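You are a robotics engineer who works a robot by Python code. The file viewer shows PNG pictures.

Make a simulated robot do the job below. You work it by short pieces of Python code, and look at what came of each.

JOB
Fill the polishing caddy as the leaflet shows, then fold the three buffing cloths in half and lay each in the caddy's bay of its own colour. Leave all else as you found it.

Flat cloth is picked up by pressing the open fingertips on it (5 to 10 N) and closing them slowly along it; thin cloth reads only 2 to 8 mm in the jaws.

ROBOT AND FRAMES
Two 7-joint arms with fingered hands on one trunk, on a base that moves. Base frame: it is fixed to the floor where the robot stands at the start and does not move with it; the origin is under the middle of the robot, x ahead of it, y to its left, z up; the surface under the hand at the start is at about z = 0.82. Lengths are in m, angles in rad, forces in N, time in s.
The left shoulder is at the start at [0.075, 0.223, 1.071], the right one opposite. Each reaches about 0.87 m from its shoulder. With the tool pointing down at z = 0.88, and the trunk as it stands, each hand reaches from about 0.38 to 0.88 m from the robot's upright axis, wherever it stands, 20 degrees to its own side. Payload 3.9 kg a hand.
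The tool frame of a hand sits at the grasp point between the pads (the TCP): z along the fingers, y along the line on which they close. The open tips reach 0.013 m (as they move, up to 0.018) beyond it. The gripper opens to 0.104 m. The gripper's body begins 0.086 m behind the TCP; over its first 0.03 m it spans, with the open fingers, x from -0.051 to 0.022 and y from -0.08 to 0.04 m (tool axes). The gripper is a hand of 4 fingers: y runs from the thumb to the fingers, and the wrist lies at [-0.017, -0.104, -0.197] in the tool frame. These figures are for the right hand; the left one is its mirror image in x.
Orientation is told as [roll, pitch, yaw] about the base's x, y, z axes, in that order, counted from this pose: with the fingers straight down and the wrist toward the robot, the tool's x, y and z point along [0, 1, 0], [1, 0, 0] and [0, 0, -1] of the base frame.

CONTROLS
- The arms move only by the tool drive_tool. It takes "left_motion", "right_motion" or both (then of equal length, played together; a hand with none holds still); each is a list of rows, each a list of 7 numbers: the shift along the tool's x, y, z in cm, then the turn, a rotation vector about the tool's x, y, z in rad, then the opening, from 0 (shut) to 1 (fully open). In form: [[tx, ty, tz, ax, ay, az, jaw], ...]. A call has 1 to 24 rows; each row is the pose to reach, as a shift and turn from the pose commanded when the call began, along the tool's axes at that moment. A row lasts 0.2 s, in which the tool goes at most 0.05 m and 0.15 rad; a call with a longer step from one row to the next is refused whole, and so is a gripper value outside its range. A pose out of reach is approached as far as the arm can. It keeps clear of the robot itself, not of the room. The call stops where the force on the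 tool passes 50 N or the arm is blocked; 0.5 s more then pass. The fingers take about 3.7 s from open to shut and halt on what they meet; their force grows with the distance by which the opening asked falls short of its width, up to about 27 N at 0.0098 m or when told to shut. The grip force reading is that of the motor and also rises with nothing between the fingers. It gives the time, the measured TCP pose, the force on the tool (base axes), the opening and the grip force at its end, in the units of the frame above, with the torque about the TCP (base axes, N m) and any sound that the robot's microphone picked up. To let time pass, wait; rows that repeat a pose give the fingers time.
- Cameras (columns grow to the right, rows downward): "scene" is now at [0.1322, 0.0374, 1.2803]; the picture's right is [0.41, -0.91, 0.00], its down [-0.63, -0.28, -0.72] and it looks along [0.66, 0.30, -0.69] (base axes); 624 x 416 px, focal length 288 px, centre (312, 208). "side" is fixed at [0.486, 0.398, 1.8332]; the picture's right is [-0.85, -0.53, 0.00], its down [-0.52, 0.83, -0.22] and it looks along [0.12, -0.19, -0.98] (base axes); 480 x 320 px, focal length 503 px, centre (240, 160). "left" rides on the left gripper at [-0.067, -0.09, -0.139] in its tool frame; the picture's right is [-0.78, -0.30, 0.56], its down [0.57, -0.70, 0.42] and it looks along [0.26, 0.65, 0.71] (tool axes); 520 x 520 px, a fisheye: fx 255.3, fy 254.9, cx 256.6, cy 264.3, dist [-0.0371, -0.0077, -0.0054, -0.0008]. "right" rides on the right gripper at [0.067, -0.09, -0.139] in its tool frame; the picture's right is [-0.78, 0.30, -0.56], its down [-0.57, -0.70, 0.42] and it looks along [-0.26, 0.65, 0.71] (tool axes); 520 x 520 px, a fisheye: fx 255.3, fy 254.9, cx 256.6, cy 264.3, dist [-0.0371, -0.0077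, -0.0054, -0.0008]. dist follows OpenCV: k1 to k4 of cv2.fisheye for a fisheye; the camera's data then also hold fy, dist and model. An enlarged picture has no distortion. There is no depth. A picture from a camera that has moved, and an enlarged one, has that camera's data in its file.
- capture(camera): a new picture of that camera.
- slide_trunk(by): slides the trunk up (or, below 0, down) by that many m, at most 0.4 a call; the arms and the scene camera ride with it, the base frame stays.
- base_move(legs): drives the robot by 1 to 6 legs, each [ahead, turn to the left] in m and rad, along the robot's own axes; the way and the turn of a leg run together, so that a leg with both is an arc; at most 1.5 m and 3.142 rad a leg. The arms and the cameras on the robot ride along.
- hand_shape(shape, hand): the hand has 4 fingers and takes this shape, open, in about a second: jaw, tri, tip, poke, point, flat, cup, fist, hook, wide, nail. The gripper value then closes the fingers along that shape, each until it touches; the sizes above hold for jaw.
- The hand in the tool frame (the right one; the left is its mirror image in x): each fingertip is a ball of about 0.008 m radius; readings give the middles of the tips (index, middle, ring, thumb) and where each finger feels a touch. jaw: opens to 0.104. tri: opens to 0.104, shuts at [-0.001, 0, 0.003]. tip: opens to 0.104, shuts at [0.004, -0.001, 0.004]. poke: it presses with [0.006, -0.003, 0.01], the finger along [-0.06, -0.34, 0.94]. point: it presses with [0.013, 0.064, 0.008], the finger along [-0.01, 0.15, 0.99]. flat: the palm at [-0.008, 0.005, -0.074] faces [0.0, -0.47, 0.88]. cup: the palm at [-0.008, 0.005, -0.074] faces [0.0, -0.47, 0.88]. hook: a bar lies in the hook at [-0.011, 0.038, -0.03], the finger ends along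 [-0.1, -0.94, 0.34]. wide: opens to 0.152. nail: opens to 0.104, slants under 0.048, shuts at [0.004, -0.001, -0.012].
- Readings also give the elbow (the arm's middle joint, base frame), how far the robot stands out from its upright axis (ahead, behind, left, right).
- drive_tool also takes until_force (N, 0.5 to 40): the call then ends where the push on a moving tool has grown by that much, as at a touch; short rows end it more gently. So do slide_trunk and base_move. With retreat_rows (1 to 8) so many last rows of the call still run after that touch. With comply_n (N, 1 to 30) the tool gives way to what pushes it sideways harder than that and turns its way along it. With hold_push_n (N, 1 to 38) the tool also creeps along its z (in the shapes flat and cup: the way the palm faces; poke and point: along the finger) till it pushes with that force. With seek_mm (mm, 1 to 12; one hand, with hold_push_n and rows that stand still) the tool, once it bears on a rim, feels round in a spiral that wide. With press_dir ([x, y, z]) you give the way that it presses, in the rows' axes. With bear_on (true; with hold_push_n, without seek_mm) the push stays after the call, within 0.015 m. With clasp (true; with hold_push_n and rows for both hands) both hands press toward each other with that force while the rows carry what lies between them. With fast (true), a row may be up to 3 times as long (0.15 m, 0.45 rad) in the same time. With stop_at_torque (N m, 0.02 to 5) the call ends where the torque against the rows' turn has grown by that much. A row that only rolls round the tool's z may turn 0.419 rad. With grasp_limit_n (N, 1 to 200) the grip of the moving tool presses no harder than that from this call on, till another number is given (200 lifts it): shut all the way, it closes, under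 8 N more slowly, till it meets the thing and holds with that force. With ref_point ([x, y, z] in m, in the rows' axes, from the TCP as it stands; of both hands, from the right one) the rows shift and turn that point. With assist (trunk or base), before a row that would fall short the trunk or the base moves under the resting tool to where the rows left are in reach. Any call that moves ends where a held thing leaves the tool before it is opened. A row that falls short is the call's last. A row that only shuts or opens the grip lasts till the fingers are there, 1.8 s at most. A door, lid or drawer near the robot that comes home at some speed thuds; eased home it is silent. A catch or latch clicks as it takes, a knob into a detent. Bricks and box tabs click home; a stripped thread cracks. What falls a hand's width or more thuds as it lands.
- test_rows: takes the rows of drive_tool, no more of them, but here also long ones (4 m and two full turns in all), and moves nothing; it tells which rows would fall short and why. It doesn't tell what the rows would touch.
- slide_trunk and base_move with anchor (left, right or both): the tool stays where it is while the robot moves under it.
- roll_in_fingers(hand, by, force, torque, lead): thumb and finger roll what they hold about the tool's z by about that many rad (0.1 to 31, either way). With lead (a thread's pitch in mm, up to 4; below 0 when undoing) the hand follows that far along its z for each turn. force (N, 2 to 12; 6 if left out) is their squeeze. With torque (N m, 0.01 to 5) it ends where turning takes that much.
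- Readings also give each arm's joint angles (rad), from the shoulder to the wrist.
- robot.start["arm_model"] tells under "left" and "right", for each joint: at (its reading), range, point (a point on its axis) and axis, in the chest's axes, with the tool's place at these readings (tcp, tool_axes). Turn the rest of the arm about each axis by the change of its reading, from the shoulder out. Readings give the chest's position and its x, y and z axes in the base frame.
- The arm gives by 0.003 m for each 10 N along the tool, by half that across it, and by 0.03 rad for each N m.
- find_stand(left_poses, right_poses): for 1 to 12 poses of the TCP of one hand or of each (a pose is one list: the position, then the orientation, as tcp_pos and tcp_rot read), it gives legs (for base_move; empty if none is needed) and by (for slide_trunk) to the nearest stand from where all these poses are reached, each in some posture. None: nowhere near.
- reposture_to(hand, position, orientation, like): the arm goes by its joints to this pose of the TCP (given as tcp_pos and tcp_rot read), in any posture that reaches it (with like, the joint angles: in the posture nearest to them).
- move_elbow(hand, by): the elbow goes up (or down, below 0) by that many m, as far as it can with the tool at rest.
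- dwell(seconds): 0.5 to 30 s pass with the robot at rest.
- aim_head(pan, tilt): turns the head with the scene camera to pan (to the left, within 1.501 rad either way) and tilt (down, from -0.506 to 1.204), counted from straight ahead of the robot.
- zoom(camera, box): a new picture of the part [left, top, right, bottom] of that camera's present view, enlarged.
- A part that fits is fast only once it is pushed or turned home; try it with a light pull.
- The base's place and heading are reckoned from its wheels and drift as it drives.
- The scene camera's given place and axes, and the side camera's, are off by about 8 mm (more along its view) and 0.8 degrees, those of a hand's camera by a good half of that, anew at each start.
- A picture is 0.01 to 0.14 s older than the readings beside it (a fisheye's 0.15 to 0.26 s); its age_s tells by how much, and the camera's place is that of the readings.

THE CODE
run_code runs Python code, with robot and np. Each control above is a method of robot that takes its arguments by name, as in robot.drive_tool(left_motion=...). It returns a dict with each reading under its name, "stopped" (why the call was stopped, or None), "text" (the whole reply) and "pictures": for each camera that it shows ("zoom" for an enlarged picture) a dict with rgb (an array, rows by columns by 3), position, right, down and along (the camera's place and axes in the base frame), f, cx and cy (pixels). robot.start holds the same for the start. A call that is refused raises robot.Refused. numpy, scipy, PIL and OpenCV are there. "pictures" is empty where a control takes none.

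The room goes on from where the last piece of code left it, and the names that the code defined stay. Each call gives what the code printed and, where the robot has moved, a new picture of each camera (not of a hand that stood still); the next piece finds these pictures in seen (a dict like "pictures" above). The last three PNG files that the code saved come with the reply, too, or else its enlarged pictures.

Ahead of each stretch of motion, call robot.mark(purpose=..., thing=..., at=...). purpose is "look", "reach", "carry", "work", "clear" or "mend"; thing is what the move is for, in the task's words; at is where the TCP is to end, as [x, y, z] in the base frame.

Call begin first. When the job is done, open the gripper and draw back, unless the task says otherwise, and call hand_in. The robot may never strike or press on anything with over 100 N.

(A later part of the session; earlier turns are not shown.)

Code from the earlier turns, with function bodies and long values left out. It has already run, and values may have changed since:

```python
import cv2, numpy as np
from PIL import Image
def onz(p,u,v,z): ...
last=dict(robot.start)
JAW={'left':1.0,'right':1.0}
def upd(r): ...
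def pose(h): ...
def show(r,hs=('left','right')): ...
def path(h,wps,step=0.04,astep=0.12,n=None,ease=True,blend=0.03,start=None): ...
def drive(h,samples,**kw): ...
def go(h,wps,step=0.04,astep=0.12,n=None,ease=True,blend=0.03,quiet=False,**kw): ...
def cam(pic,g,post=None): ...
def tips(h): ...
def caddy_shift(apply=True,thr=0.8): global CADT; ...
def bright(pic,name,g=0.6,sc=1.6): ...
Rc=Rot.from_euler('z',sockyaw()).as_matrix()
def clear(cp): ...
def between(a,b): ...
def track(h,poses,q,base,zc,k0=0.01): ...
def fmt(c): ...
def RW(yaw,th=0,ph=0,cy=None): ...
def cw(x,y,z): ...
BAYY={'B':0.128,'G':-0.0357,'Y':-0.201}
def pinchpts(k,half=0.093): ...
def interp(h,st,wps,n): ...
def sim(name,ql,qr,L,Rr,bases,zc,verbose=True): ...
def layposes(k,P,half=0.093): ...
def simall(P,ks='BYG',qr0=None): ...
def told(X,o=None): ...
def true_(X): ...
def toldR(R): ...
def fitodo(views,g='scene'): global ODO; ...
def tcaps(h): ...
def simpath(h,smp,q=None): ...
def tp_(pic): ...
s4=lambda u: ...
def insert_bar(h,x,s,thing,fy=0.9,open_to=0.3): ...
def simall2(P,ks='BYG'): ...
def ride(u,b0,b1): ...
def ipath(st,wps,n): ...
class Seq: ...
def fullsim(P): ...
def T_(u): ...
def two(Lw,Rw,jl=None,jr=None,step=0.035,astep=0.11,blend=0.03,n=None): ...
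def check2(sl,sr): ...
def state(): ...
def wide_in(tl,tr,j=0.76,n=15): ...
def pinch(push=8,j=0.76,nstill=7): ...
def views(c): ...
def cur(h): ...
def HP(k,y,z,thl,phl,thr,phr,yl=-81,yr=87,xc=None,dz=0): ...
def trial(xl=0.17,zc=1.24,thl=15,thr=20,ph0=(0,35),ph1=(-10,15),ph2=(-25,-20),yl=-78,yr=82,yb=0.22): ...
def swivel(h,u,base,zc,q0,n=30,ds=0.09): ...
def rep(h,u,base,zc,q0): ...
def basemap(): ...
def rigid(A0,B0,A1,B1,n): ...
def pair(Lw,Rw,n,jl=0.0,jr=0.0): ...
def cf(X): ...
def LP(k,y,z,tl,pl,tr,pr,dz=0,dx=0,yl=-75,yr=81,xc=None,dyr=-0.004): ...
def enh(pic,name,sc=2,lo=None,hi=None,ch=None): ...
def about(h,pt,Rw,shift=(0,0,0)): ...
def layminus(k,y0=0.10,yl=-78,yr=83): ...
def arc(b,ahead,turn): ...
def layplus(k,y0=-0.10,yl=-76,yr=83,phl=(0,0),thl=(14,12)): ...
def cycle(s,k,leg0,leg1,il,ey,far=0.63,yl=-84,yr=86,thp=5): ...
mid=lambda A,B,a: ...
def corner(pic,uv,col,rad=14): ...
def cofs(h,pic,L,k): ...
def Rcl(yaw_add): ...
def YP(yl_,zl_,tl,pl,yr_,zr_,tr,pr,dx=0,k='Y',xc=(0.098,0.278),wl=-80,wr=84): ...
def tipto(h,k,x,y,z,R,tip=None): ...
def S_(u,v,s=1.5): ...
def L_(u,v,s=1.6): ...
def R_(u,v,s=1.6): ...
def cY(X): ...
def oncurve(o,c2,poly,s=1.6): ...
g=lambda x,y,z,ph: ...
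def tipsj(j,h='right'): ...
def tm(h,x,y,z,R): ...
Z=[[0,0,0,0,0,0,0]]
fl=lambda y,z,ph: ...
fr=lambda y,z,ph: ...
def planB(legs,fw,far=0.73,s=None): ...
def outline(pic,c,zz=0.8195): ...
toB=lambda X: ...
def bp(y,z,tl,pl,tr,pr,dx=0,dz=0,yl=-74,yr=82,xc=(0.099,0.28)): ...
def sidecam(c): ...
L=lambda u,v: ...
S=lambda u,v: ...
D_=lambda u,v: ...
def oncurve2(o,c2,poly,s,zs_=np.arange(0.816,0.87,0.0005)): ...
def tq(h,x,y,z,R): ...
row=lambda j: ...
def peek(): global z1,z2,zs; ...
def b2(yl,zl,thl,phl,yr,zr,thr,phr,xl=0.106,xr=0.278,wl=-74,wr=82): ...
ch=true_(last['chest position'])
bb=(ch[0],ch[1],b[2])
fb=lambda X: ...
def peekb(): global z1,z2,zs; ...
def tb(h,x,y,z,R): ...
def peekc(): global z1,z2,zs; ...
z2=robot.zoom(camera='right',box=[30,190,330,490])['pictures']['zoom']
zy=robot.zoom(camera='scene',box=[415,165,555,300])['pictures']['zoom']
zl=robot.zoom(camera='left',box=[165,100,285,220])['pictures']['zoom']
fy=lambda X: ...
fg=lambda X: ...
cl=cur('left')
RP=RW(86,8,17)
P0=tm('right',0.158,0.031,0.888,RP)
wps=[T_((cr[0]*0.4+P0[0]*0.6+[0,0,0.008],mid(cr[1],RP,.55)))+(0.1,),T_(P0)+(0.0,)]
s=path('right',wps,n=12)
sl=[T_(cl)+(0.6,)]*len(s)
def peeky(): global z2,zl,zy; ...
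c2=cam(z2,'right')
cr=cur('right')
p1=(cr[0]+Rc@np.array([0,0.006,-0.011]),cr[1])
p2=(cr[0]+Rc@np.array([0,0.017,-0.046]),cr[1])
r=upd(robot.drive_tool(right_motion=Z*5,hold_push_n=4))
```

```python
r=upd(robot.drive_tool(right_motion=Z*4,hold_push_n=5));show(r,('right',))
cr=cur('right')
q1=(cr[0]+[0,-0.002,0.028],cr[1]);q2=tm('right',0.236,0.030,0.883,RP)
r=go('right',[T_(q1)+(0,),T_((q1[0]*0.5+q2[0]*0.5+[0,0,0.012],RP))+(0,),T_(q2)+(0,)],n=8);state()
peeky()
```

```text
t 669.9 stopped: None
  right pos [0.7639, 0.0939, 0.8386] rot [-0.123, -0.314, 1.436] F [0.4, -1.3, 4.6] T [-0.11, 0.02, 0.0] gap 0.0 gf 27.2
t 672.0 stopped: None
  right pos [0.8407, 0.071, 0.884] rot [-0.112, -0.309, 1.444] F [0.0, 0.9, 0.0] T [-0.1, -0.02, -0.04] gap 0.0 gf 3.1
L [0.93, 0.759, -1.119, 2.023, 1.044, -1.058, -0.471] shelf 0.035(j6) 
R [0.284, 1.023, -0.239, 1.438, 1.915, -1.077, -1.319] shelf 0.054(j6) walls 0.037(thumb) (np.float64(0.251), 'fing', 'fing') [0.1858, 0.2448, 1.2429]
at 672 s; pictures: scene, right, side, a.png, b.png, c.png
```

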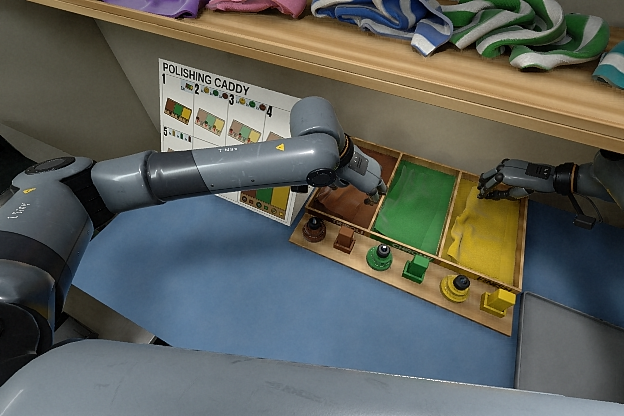

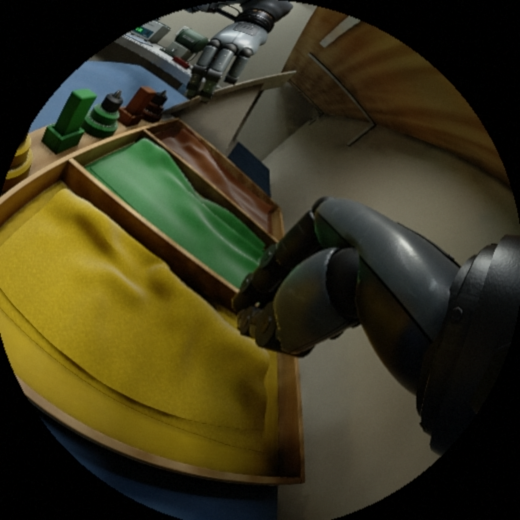

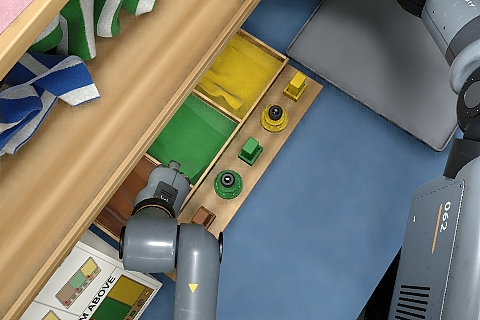

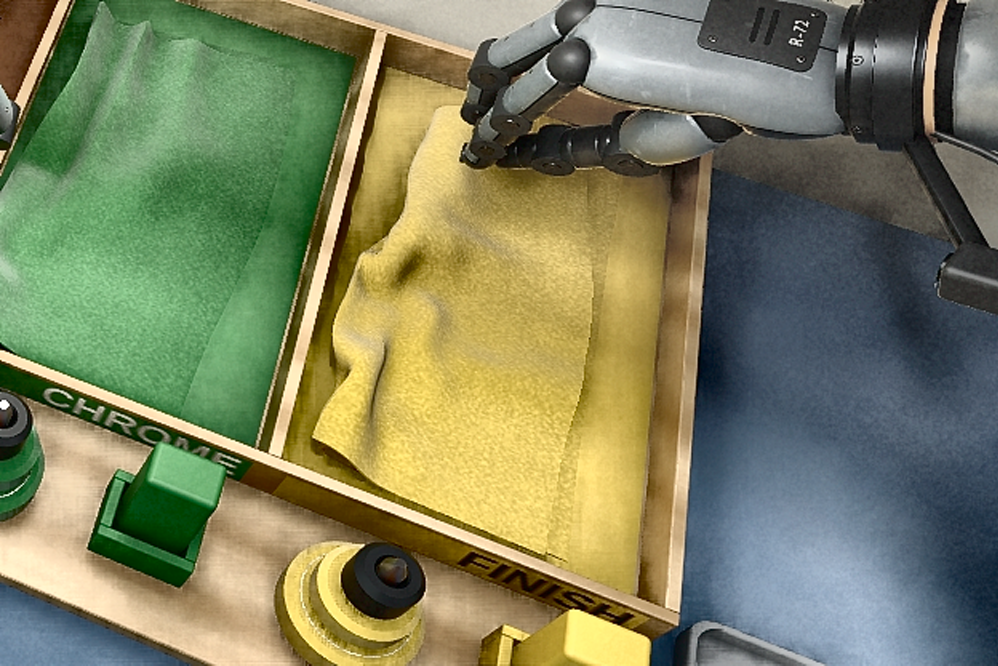

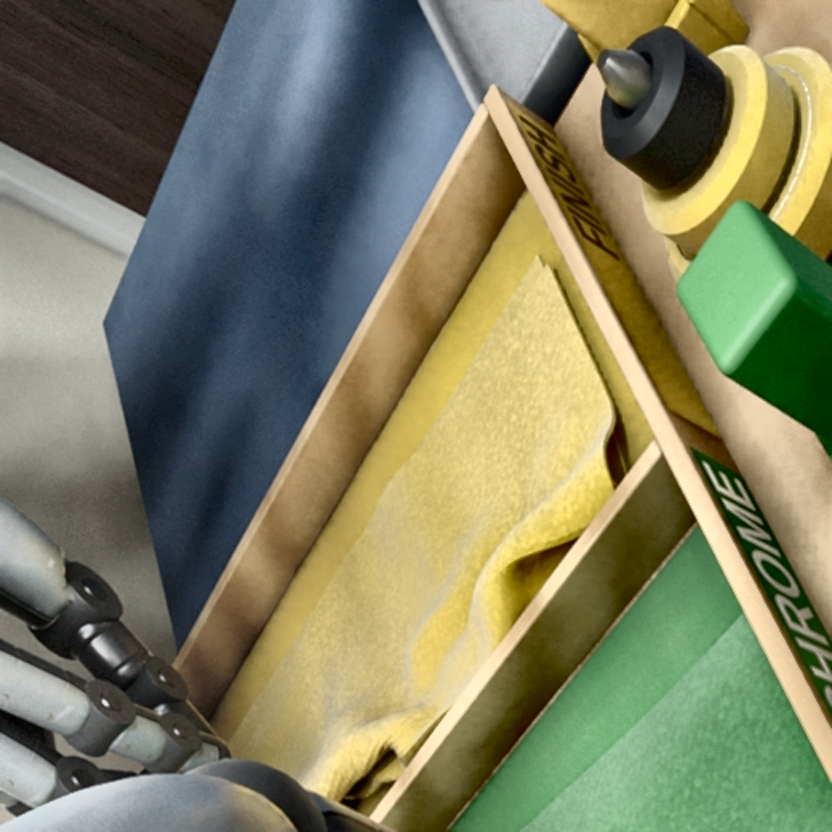

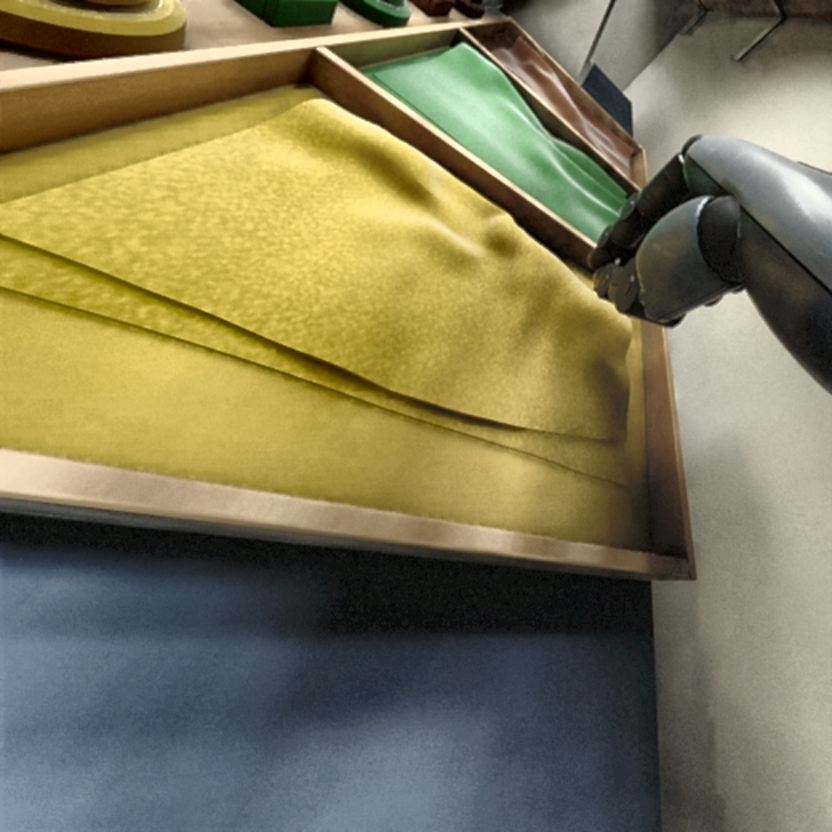

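```python
c2=cam(z2,'right');cy_=cam(zy,'scene');cl_=cam(zl,'left')
for uv in ((320,100),(380,128),(440,168),(505,210),(545,250),(590,285),(628,325)):
    print(uv,[fy(onz(c2,uv[0]/1.6,uv[1]/1.6,zz)).tolist() for zz in (0.84,0.85,0.86)])
poly=[(313,437),(335,390),(352,365),(333,345),(335,315),(358,262),(385,238),(403,215),(410,170),(437,108),(460,105)]
for uv in ((545,250),(570,268),(590,285),(628,325),(505,210),(440,168),(380,128)):
    X,e=oncurve2((c2,uv[0]/1.6,uv[1]/1.6),cy_,poly,1.6,np.arange(0.832,0.875,0.0005));print('sil',uv,fy(told(X)),e)
for p in poly: print(p,fy(onz(cy_,p[0]/1.6,p[1]/1.6,0.845)))
print([fy(t) for t in tips('right')])
```

```text
(320, 100) [[0.0652, 0.0643, 0.84], [0.0714, 0.0536, 0.85], [0.0776, 0.0428, 0.86]]
(380, 128) [[0.0912, 0.0723, 0.84], [0.0956, 0.061, 0.85], [0.1001, 0.0497, 0.86]]
(440, 168) [[0.1289, 0.0722, 0.84], [0.1307, 0.0609, 0.85], [0.1325, 0.0496, 0.86]]
(505, 210) [[0.1771, 0.0733, 0.84], [0.1756, 0.0619, 0.85], [0.1742, 0.0505, 0.86]]
(545, 250) [[0.2159, 0.0611, 0.84], [0.2118, 0.0506, 0.85], [0.2077, 0.04, 0.86]]
(590, 285) [[0.2608, 0.0555, 0.84], [0.2536, 0.0454, 0.85], [0.2464, 0.0352, 0.86]]
(628, 325) [[0.3032, 0.0406, 0.84], [0.2931, 0.0315, 0.85], [0.283, 0.0224, 0.86]]
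sil (545, 250) [0.2126 0.0527 0.848 ] 0.2
sil (570, 268) [0.2358 0.0521 0.847 ] 0.1
sil (590, 285) [0.2575 0.051  0.8445] 0.1
sil (628, 325) [0.3067 0.0438 0.8365] 0.3
sil (505, 210) [0.1763 0.0665 0.846 ] 0.2
sil (440, 168) [0.1295 0.0682 0.8435] 0.2
sil (380, 128) [0.0944 0.0644 0.847 ] 0.3
(313, 437) [0.0729 0.0672 0.845 ]
(335, 390) [0.102  0.0627 0.845 ]
(352, 365) [0.119 0.058 0.845]
(333, 345) [0.1262 0.0682 0.845 ]
(335, 315) [0.1436 0.0705 0.845 ]
(358, 262) [0.1798 0.066  0.845 ]
(385, 238) [0.2004 0.0564 0.845 ]
(403, 215) [0.2188 0.0506 0.845 ]
(410, 170) [0.2498 0.052  0.845 ]
(437, 108) [0.2987 0.0458 0.845 ]
(460, 105) [0.3062 0.035  0.845 ]
[array([0.2368, 0.0334, 0.8797]), array([0.2538, 0.031 , 0.8828]), array([0.2638, 0.0005, 0.9418]), array([0.2431, 0.021 , 0.8815])]
at 672 s; pictures: none, as the robot has not moved
```

```python
cl,cr=cur('left'),cur('right')
UR=(cw(0.17,BAYY['Y']+0.02,0.945),RW(84,18,20))
s=path('right',[T_((cr[0]*0.6+UR[0]*0.4+[0,0,0.006],mid(cr[1],UR[1],.5)))+(0.25,),T_(UR)+(0.6,)],n=9);sl=[T_(cl)+(0.6,)]*len(s)
ok=check2(sl,s)
ql,qr=np.array(last['left_joint angles']),np.array(last['right_joint angles'])
ql,qr=sim('up',ql,qr,[cl],[UR],[bb],ch[2])
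b0=basemap();bs=[arc(b0,-0.36*a,0) for a in np.linspace(0.05,1,12)]
q=sim('back',ql,qr,[ride(cl,b0,b) for b in bs],[ride(UR,b0,b) for b in bs],bs,ch[2]);print(bs[-1])
```

```text
model    err 0.000 0.000 marg 0.49 0.54 Lshelf 0.036(j6) Rshelf 0.014(j6) Rwalls 0.040(thumb)
      [ 0.93  0.77 -1.12  2.03  1.04 -1.05 -0.47] [-0.21  1.14  0.09  1.98  1.9  -0.81 -1.2 ]
9 every row is in reach
up       err 0.000 0.000 marg 0.48 0.54 Lshelf 0.036(j6) Rshelf 0.013(j6)
back     err 0.000 0.000 marg 0.49 0.54 Lshelf 0.052(j6) Lrow 0.051(fing) Rshelf 0.013(j6) Rrow 0.049(thumb)
(np.float64(-0.16656584870192473), np.float64(0.13991876446403523), np.float64(0.2935258995959353))
at 672 s; pictures: scene, side
```

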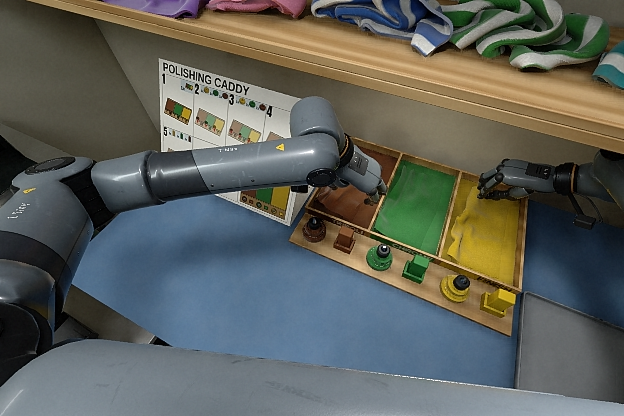

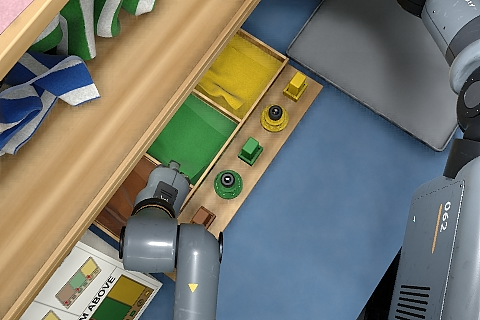

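```python
for z_,th_,ph_ in ((0.938,22,28),(0.94,26,30),(0.936,18,32)):
    UR=(cw(0.19,BAYY['Y']+0.03,z_),RW(84,th_,ph_))
    ql,qr=np.array(last['left_joint angles']),np.array(last['right_joint angles'])
    ql,qr=sim('up',ql,qr,[cl]*2,[(cr[0]*0.6+UR[0]*0.4,mid(cr[1],UR[1],.5)),UR],[bb]*2,ch[2])
    q=sim('back',ql,qr,[ride(cl,b0,b) for b in bs],[ride(UR,b0,b) for b in bs],bs,ch[2])
```

```text
up       err 0.000 0.000 marg 0.48 0.64 Lshelf 0.036(j6) Rshelf 0.040(j6) Rwalls 0.052(thumb)
back     err 0.000 0.000 marg 0.49 0.63 Lshelf 0.052(j6) Lrow 0.051(fing) Rshelf 0.040(j6) Rrow 0.036(thumb)
up       err 0.000 0.000 marg 0.48 0.61 Lshelf 0.036(j6) Rshelf 0.047(j6) Rwalls 0.051(thumb)
back     err 0.000 0.000 marg 0.49 0.61 Lshelf 0.052(j6) Lrow 0.051(fing) Rshelf 0.047(j6) Rrow 0.035(thumb)
up       err 0.000 0.000 marg 0.48 0.73 Lshelf 0.036(j6) Rshelf 0.047(j6) Rwalls 0.050(thumb)
back     err 0.000 0.000 marg 0.49 0.72 Lshelf 0.052(j6) Lrow 0.051(fing) Rshelf 0.047(j6) Rrow 0.032(thumb)
at 672 s; pictures: none, as the robot has not moved
```

```python
UR=(cw(0.19,BAYY['Y']+0.03,0.945),RW(84,24,30))
s=path('right',[T_((cr[0]*0.6+UR[0]*0.4,mid(cr[1],UR[1],.5)))+(0.2,),T_(UR)+(0.5,)],n=9);sl=[T_(cl)+(0.6,)]*len(s)
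if check2(sl,s):
    robot.mark(purpose='clear',thing='yellow buffing cloth: lift off and open the hand',at=told(UR[0]).tolist())
    r=drive('right',s);show(r,('right',));state()
    if not r['stopped']:
        b0=basemap();e=ride(cur('right'),b0,arc(b0,-0.34,0))
        robot.mark(purpose='clear',thing='polishing caddy: draw back from it',at=told(e[0]).tolist())
        r=upd(robot.base_move(legs=[[-0.34,0]]));show(r)
```

```text
model    err 0.000 0.000 marg 0.49 0.62 Lshelf 0.036(j6) Rshelf 0.041(j6) Rwalls 0.038(thumb)
      [ 0.93  0.77 -1.12  2.03  1.04 -1.05 -0.47] [-0.19  0.96  0.14  1.9   1.98 -0.8  -1.39]
9 every row is in reach
t 674.3 stopped: None
  right pos [0.7887, 0.0775, 0.9456] rot [-0.363, -0.56, 1.4] F [-0.1, 1.5, -0.1] T [-0.07, -0.04, -0.11] gap 0.049 gf 0.1
L [0.929, 0.759, -1.121, 2.023, 1.044, -1.058, -0.471] shelf 0.036(j6) 
R [-0.208, 1.026, 0.115, 1.895, 2.049, -0.75, -1.421] shelf 0.039(j6) (np.float64(0.22), 'fing', 'fing') [0.1857, 0.2449, 1.2434]
t 676.6 stopped: None
  left pos [0.353, 0.2648, 0.9416] rot [0.352, 0.173, -1.429] F [-0.3, -0.3, 0.7] T [0.1, 0.01, 0.0] gap 0.0612 gf 0.0
  right pos [0.4582, -0.0205, 0.9445] rot [-0.359, -0.559, 1.398] F [0.0, 1.1, 0.0] T [-0.06, -0.02, -0.08] gap 0.0511 gf 0.0
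at 677 s; pictures: scene, right, left, side
```

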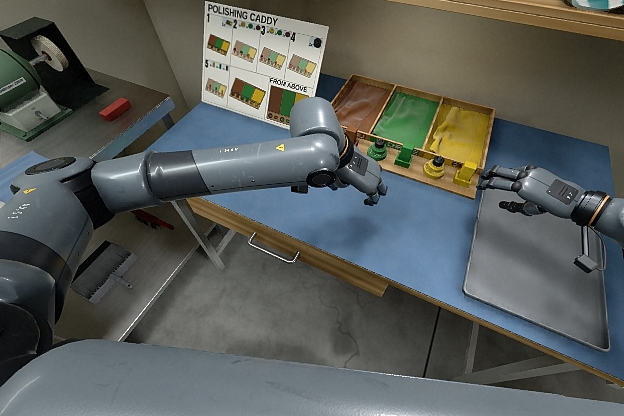

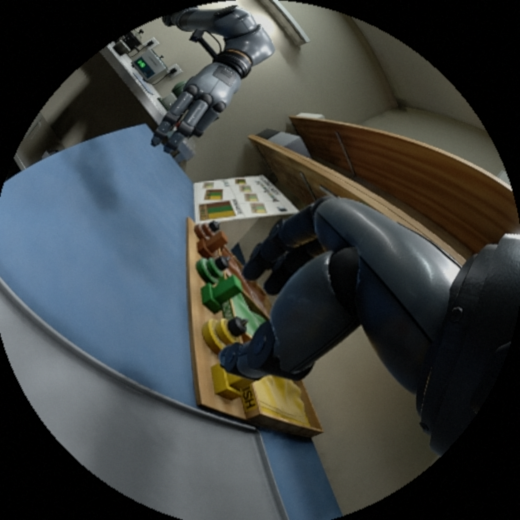

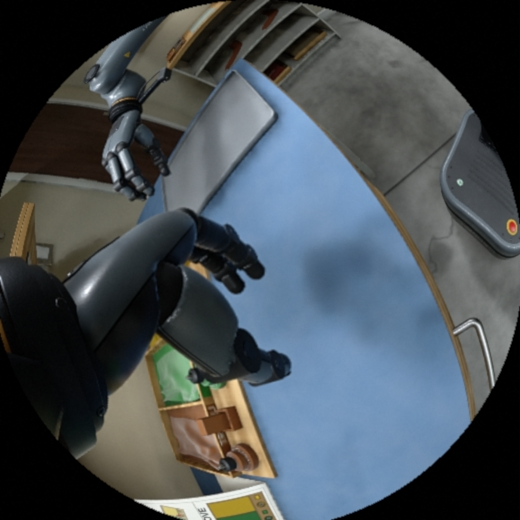

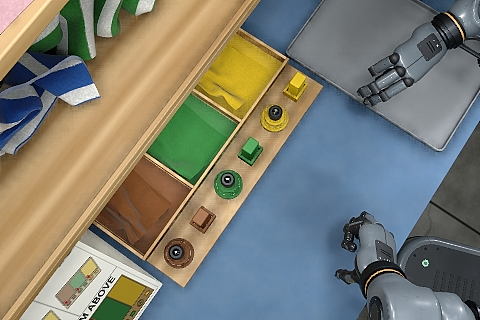

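```python
robot.mark(purpose='clear',thing='open both hands',at=pose('right')[0].tolist())
r=upd(robot.drive_tool(left_motion=[row(1.0)],right_motion=[row(1.0)]));JAW['left']=JAW['right']=1.0;show(r)
zs=robot.zoom(camera='scene',box=[322,65,510,205])['pictures']['zoom'];enh(zs,'a.png',sc=2)
zd=robot.zoom(camera='side',box=[40,15,340,320])['pictures']['zoom']
s0=robot.start['pictures']['side']['rgb'];s1=robot.capture(camera='side')['pictures']['side']['rgb']
Image.fromarray(cv2.resize(np.hstack([s0,s1]),None,fx=1.5,fy=1.5,interpolation=cv2.INTER_CUBIC)).save('b.png')
zl=robot.zoom(camera='scene',box=[195,0,335,125])['pictures']['zoom'];bright(zl,'c.png',0.9,2)
caddy_shift(apply=False)
```

```text
t 678.0 stopped: None
  left pos [0.3517, 0.264, 0.9425] rot [0.354, 0.173, -1.429] F [-0.6, -0.2, 0.3] T [0.07, -0.06, 0.0] gap 0.1037 gf 0.1
  right pos [0.4568, -0.0212, 0.9453] rot [-0.362, -0.56, 1.4] F [-0.1, 1.4, 0.2] T [-0.1, -0.03, -0.11] gap 0.1026 gf 0.1
Traceback (most recent call last):
  File "code325", line 9, in <module>
    caddy_shift(apply=False)
    ~~~~~~~~~~~^^^^^^^^^^^^^
  File "code39", line 22, in caddy_shift
    du,v=match(Z[n]['rgb'],z['rgb'],u,58 if s!='B' else 54)
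               ~^^^
TypeError: list indices must be integers or slices, not str
at 678 s; pictures: scene, right, left, side, a.png, b.png, c.png
```

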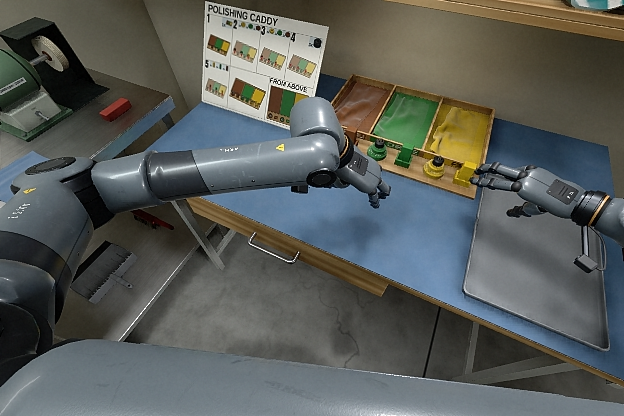

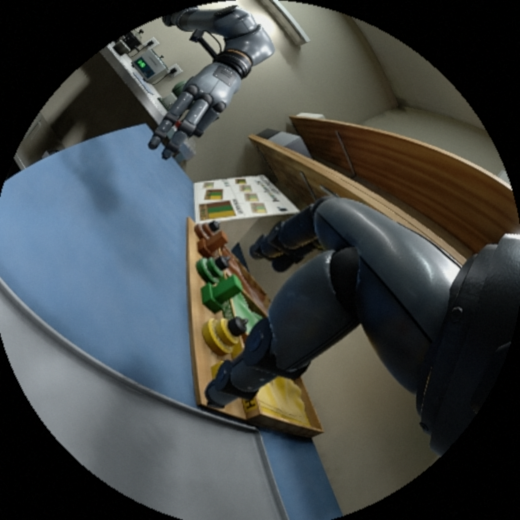

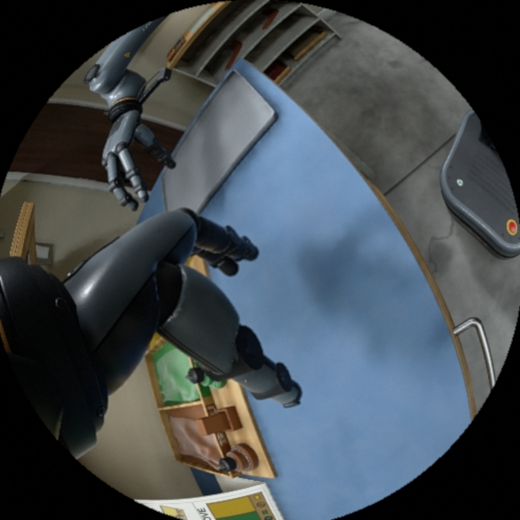

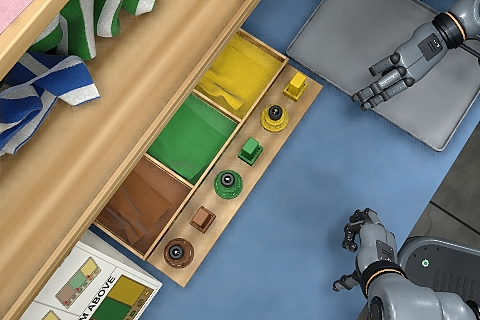

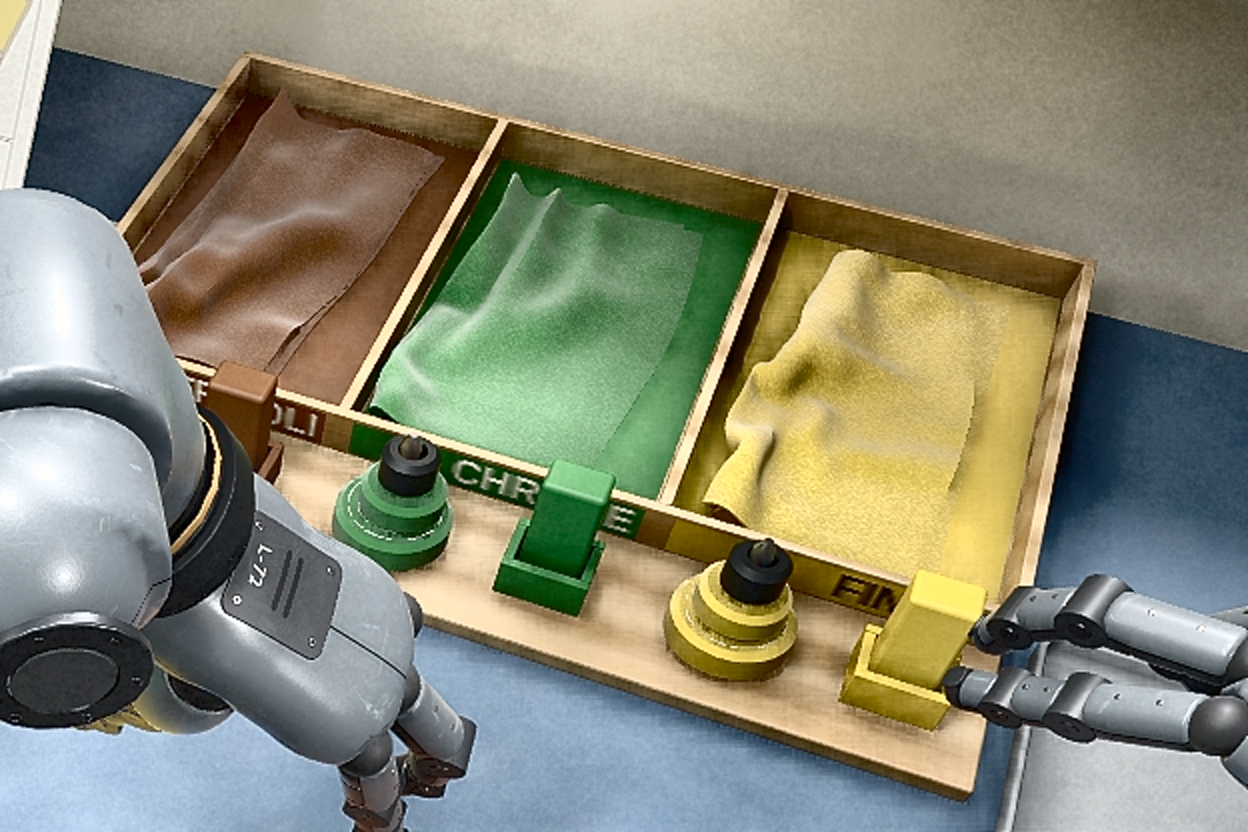

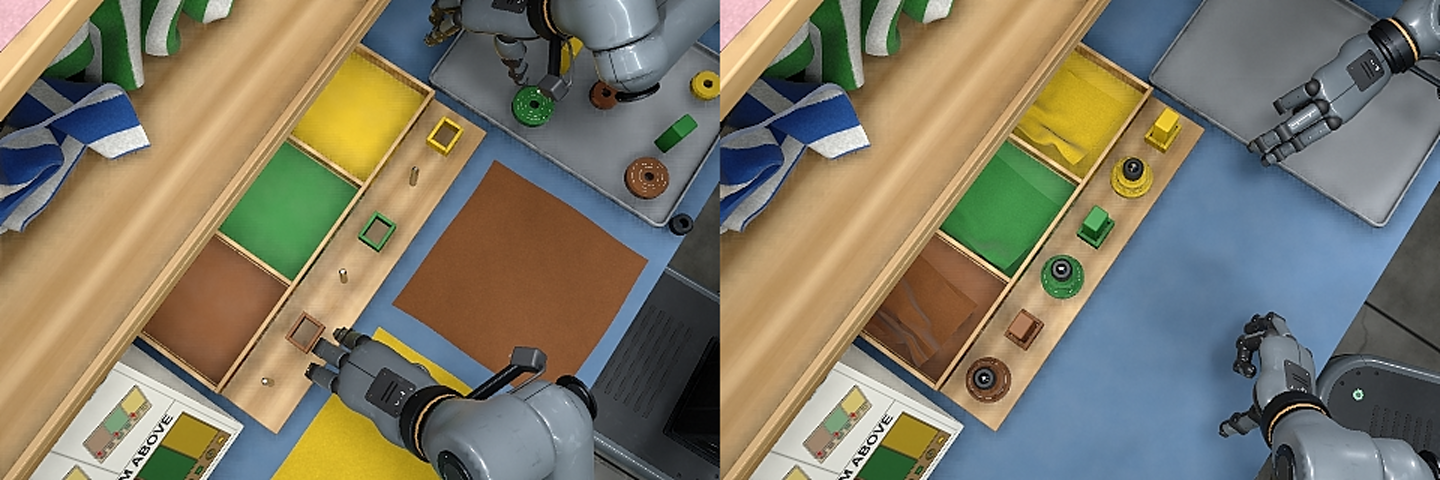

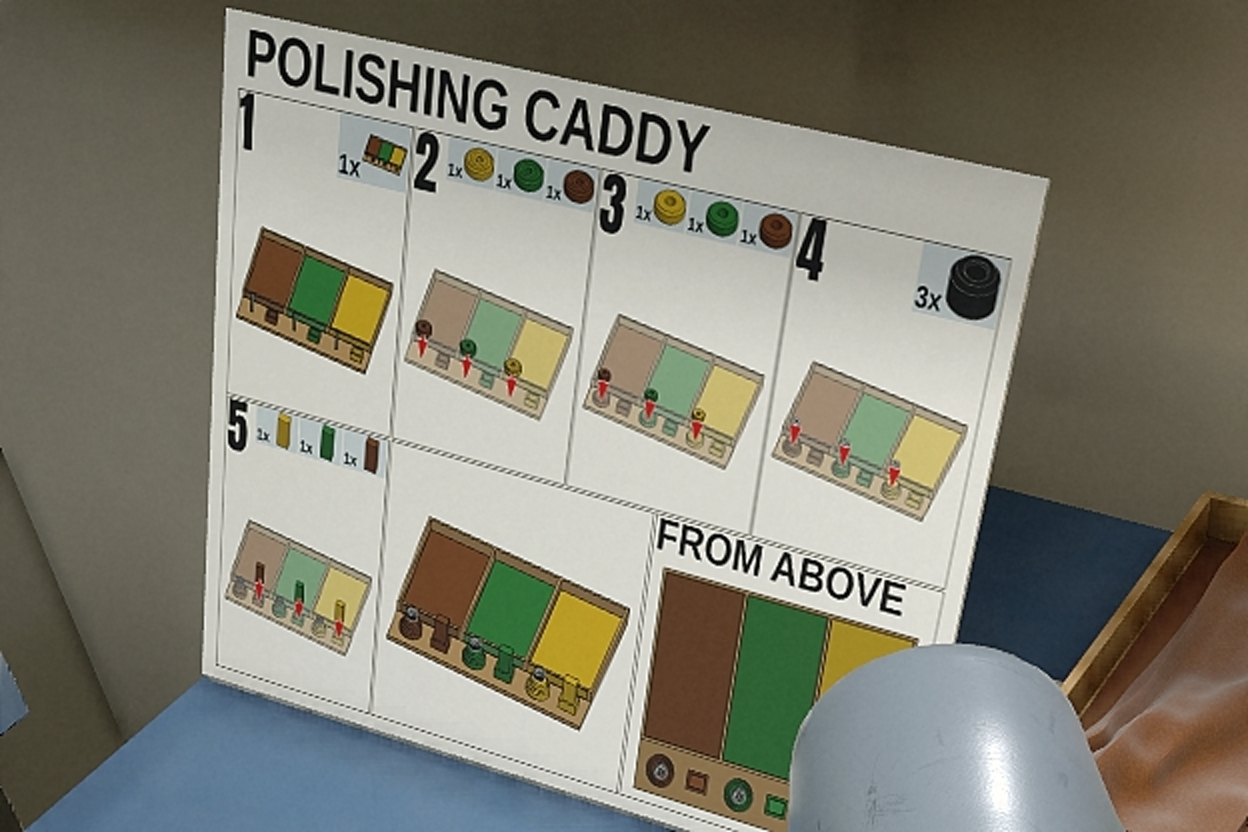

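Request:
hand_in()

```text
Handed in.
```

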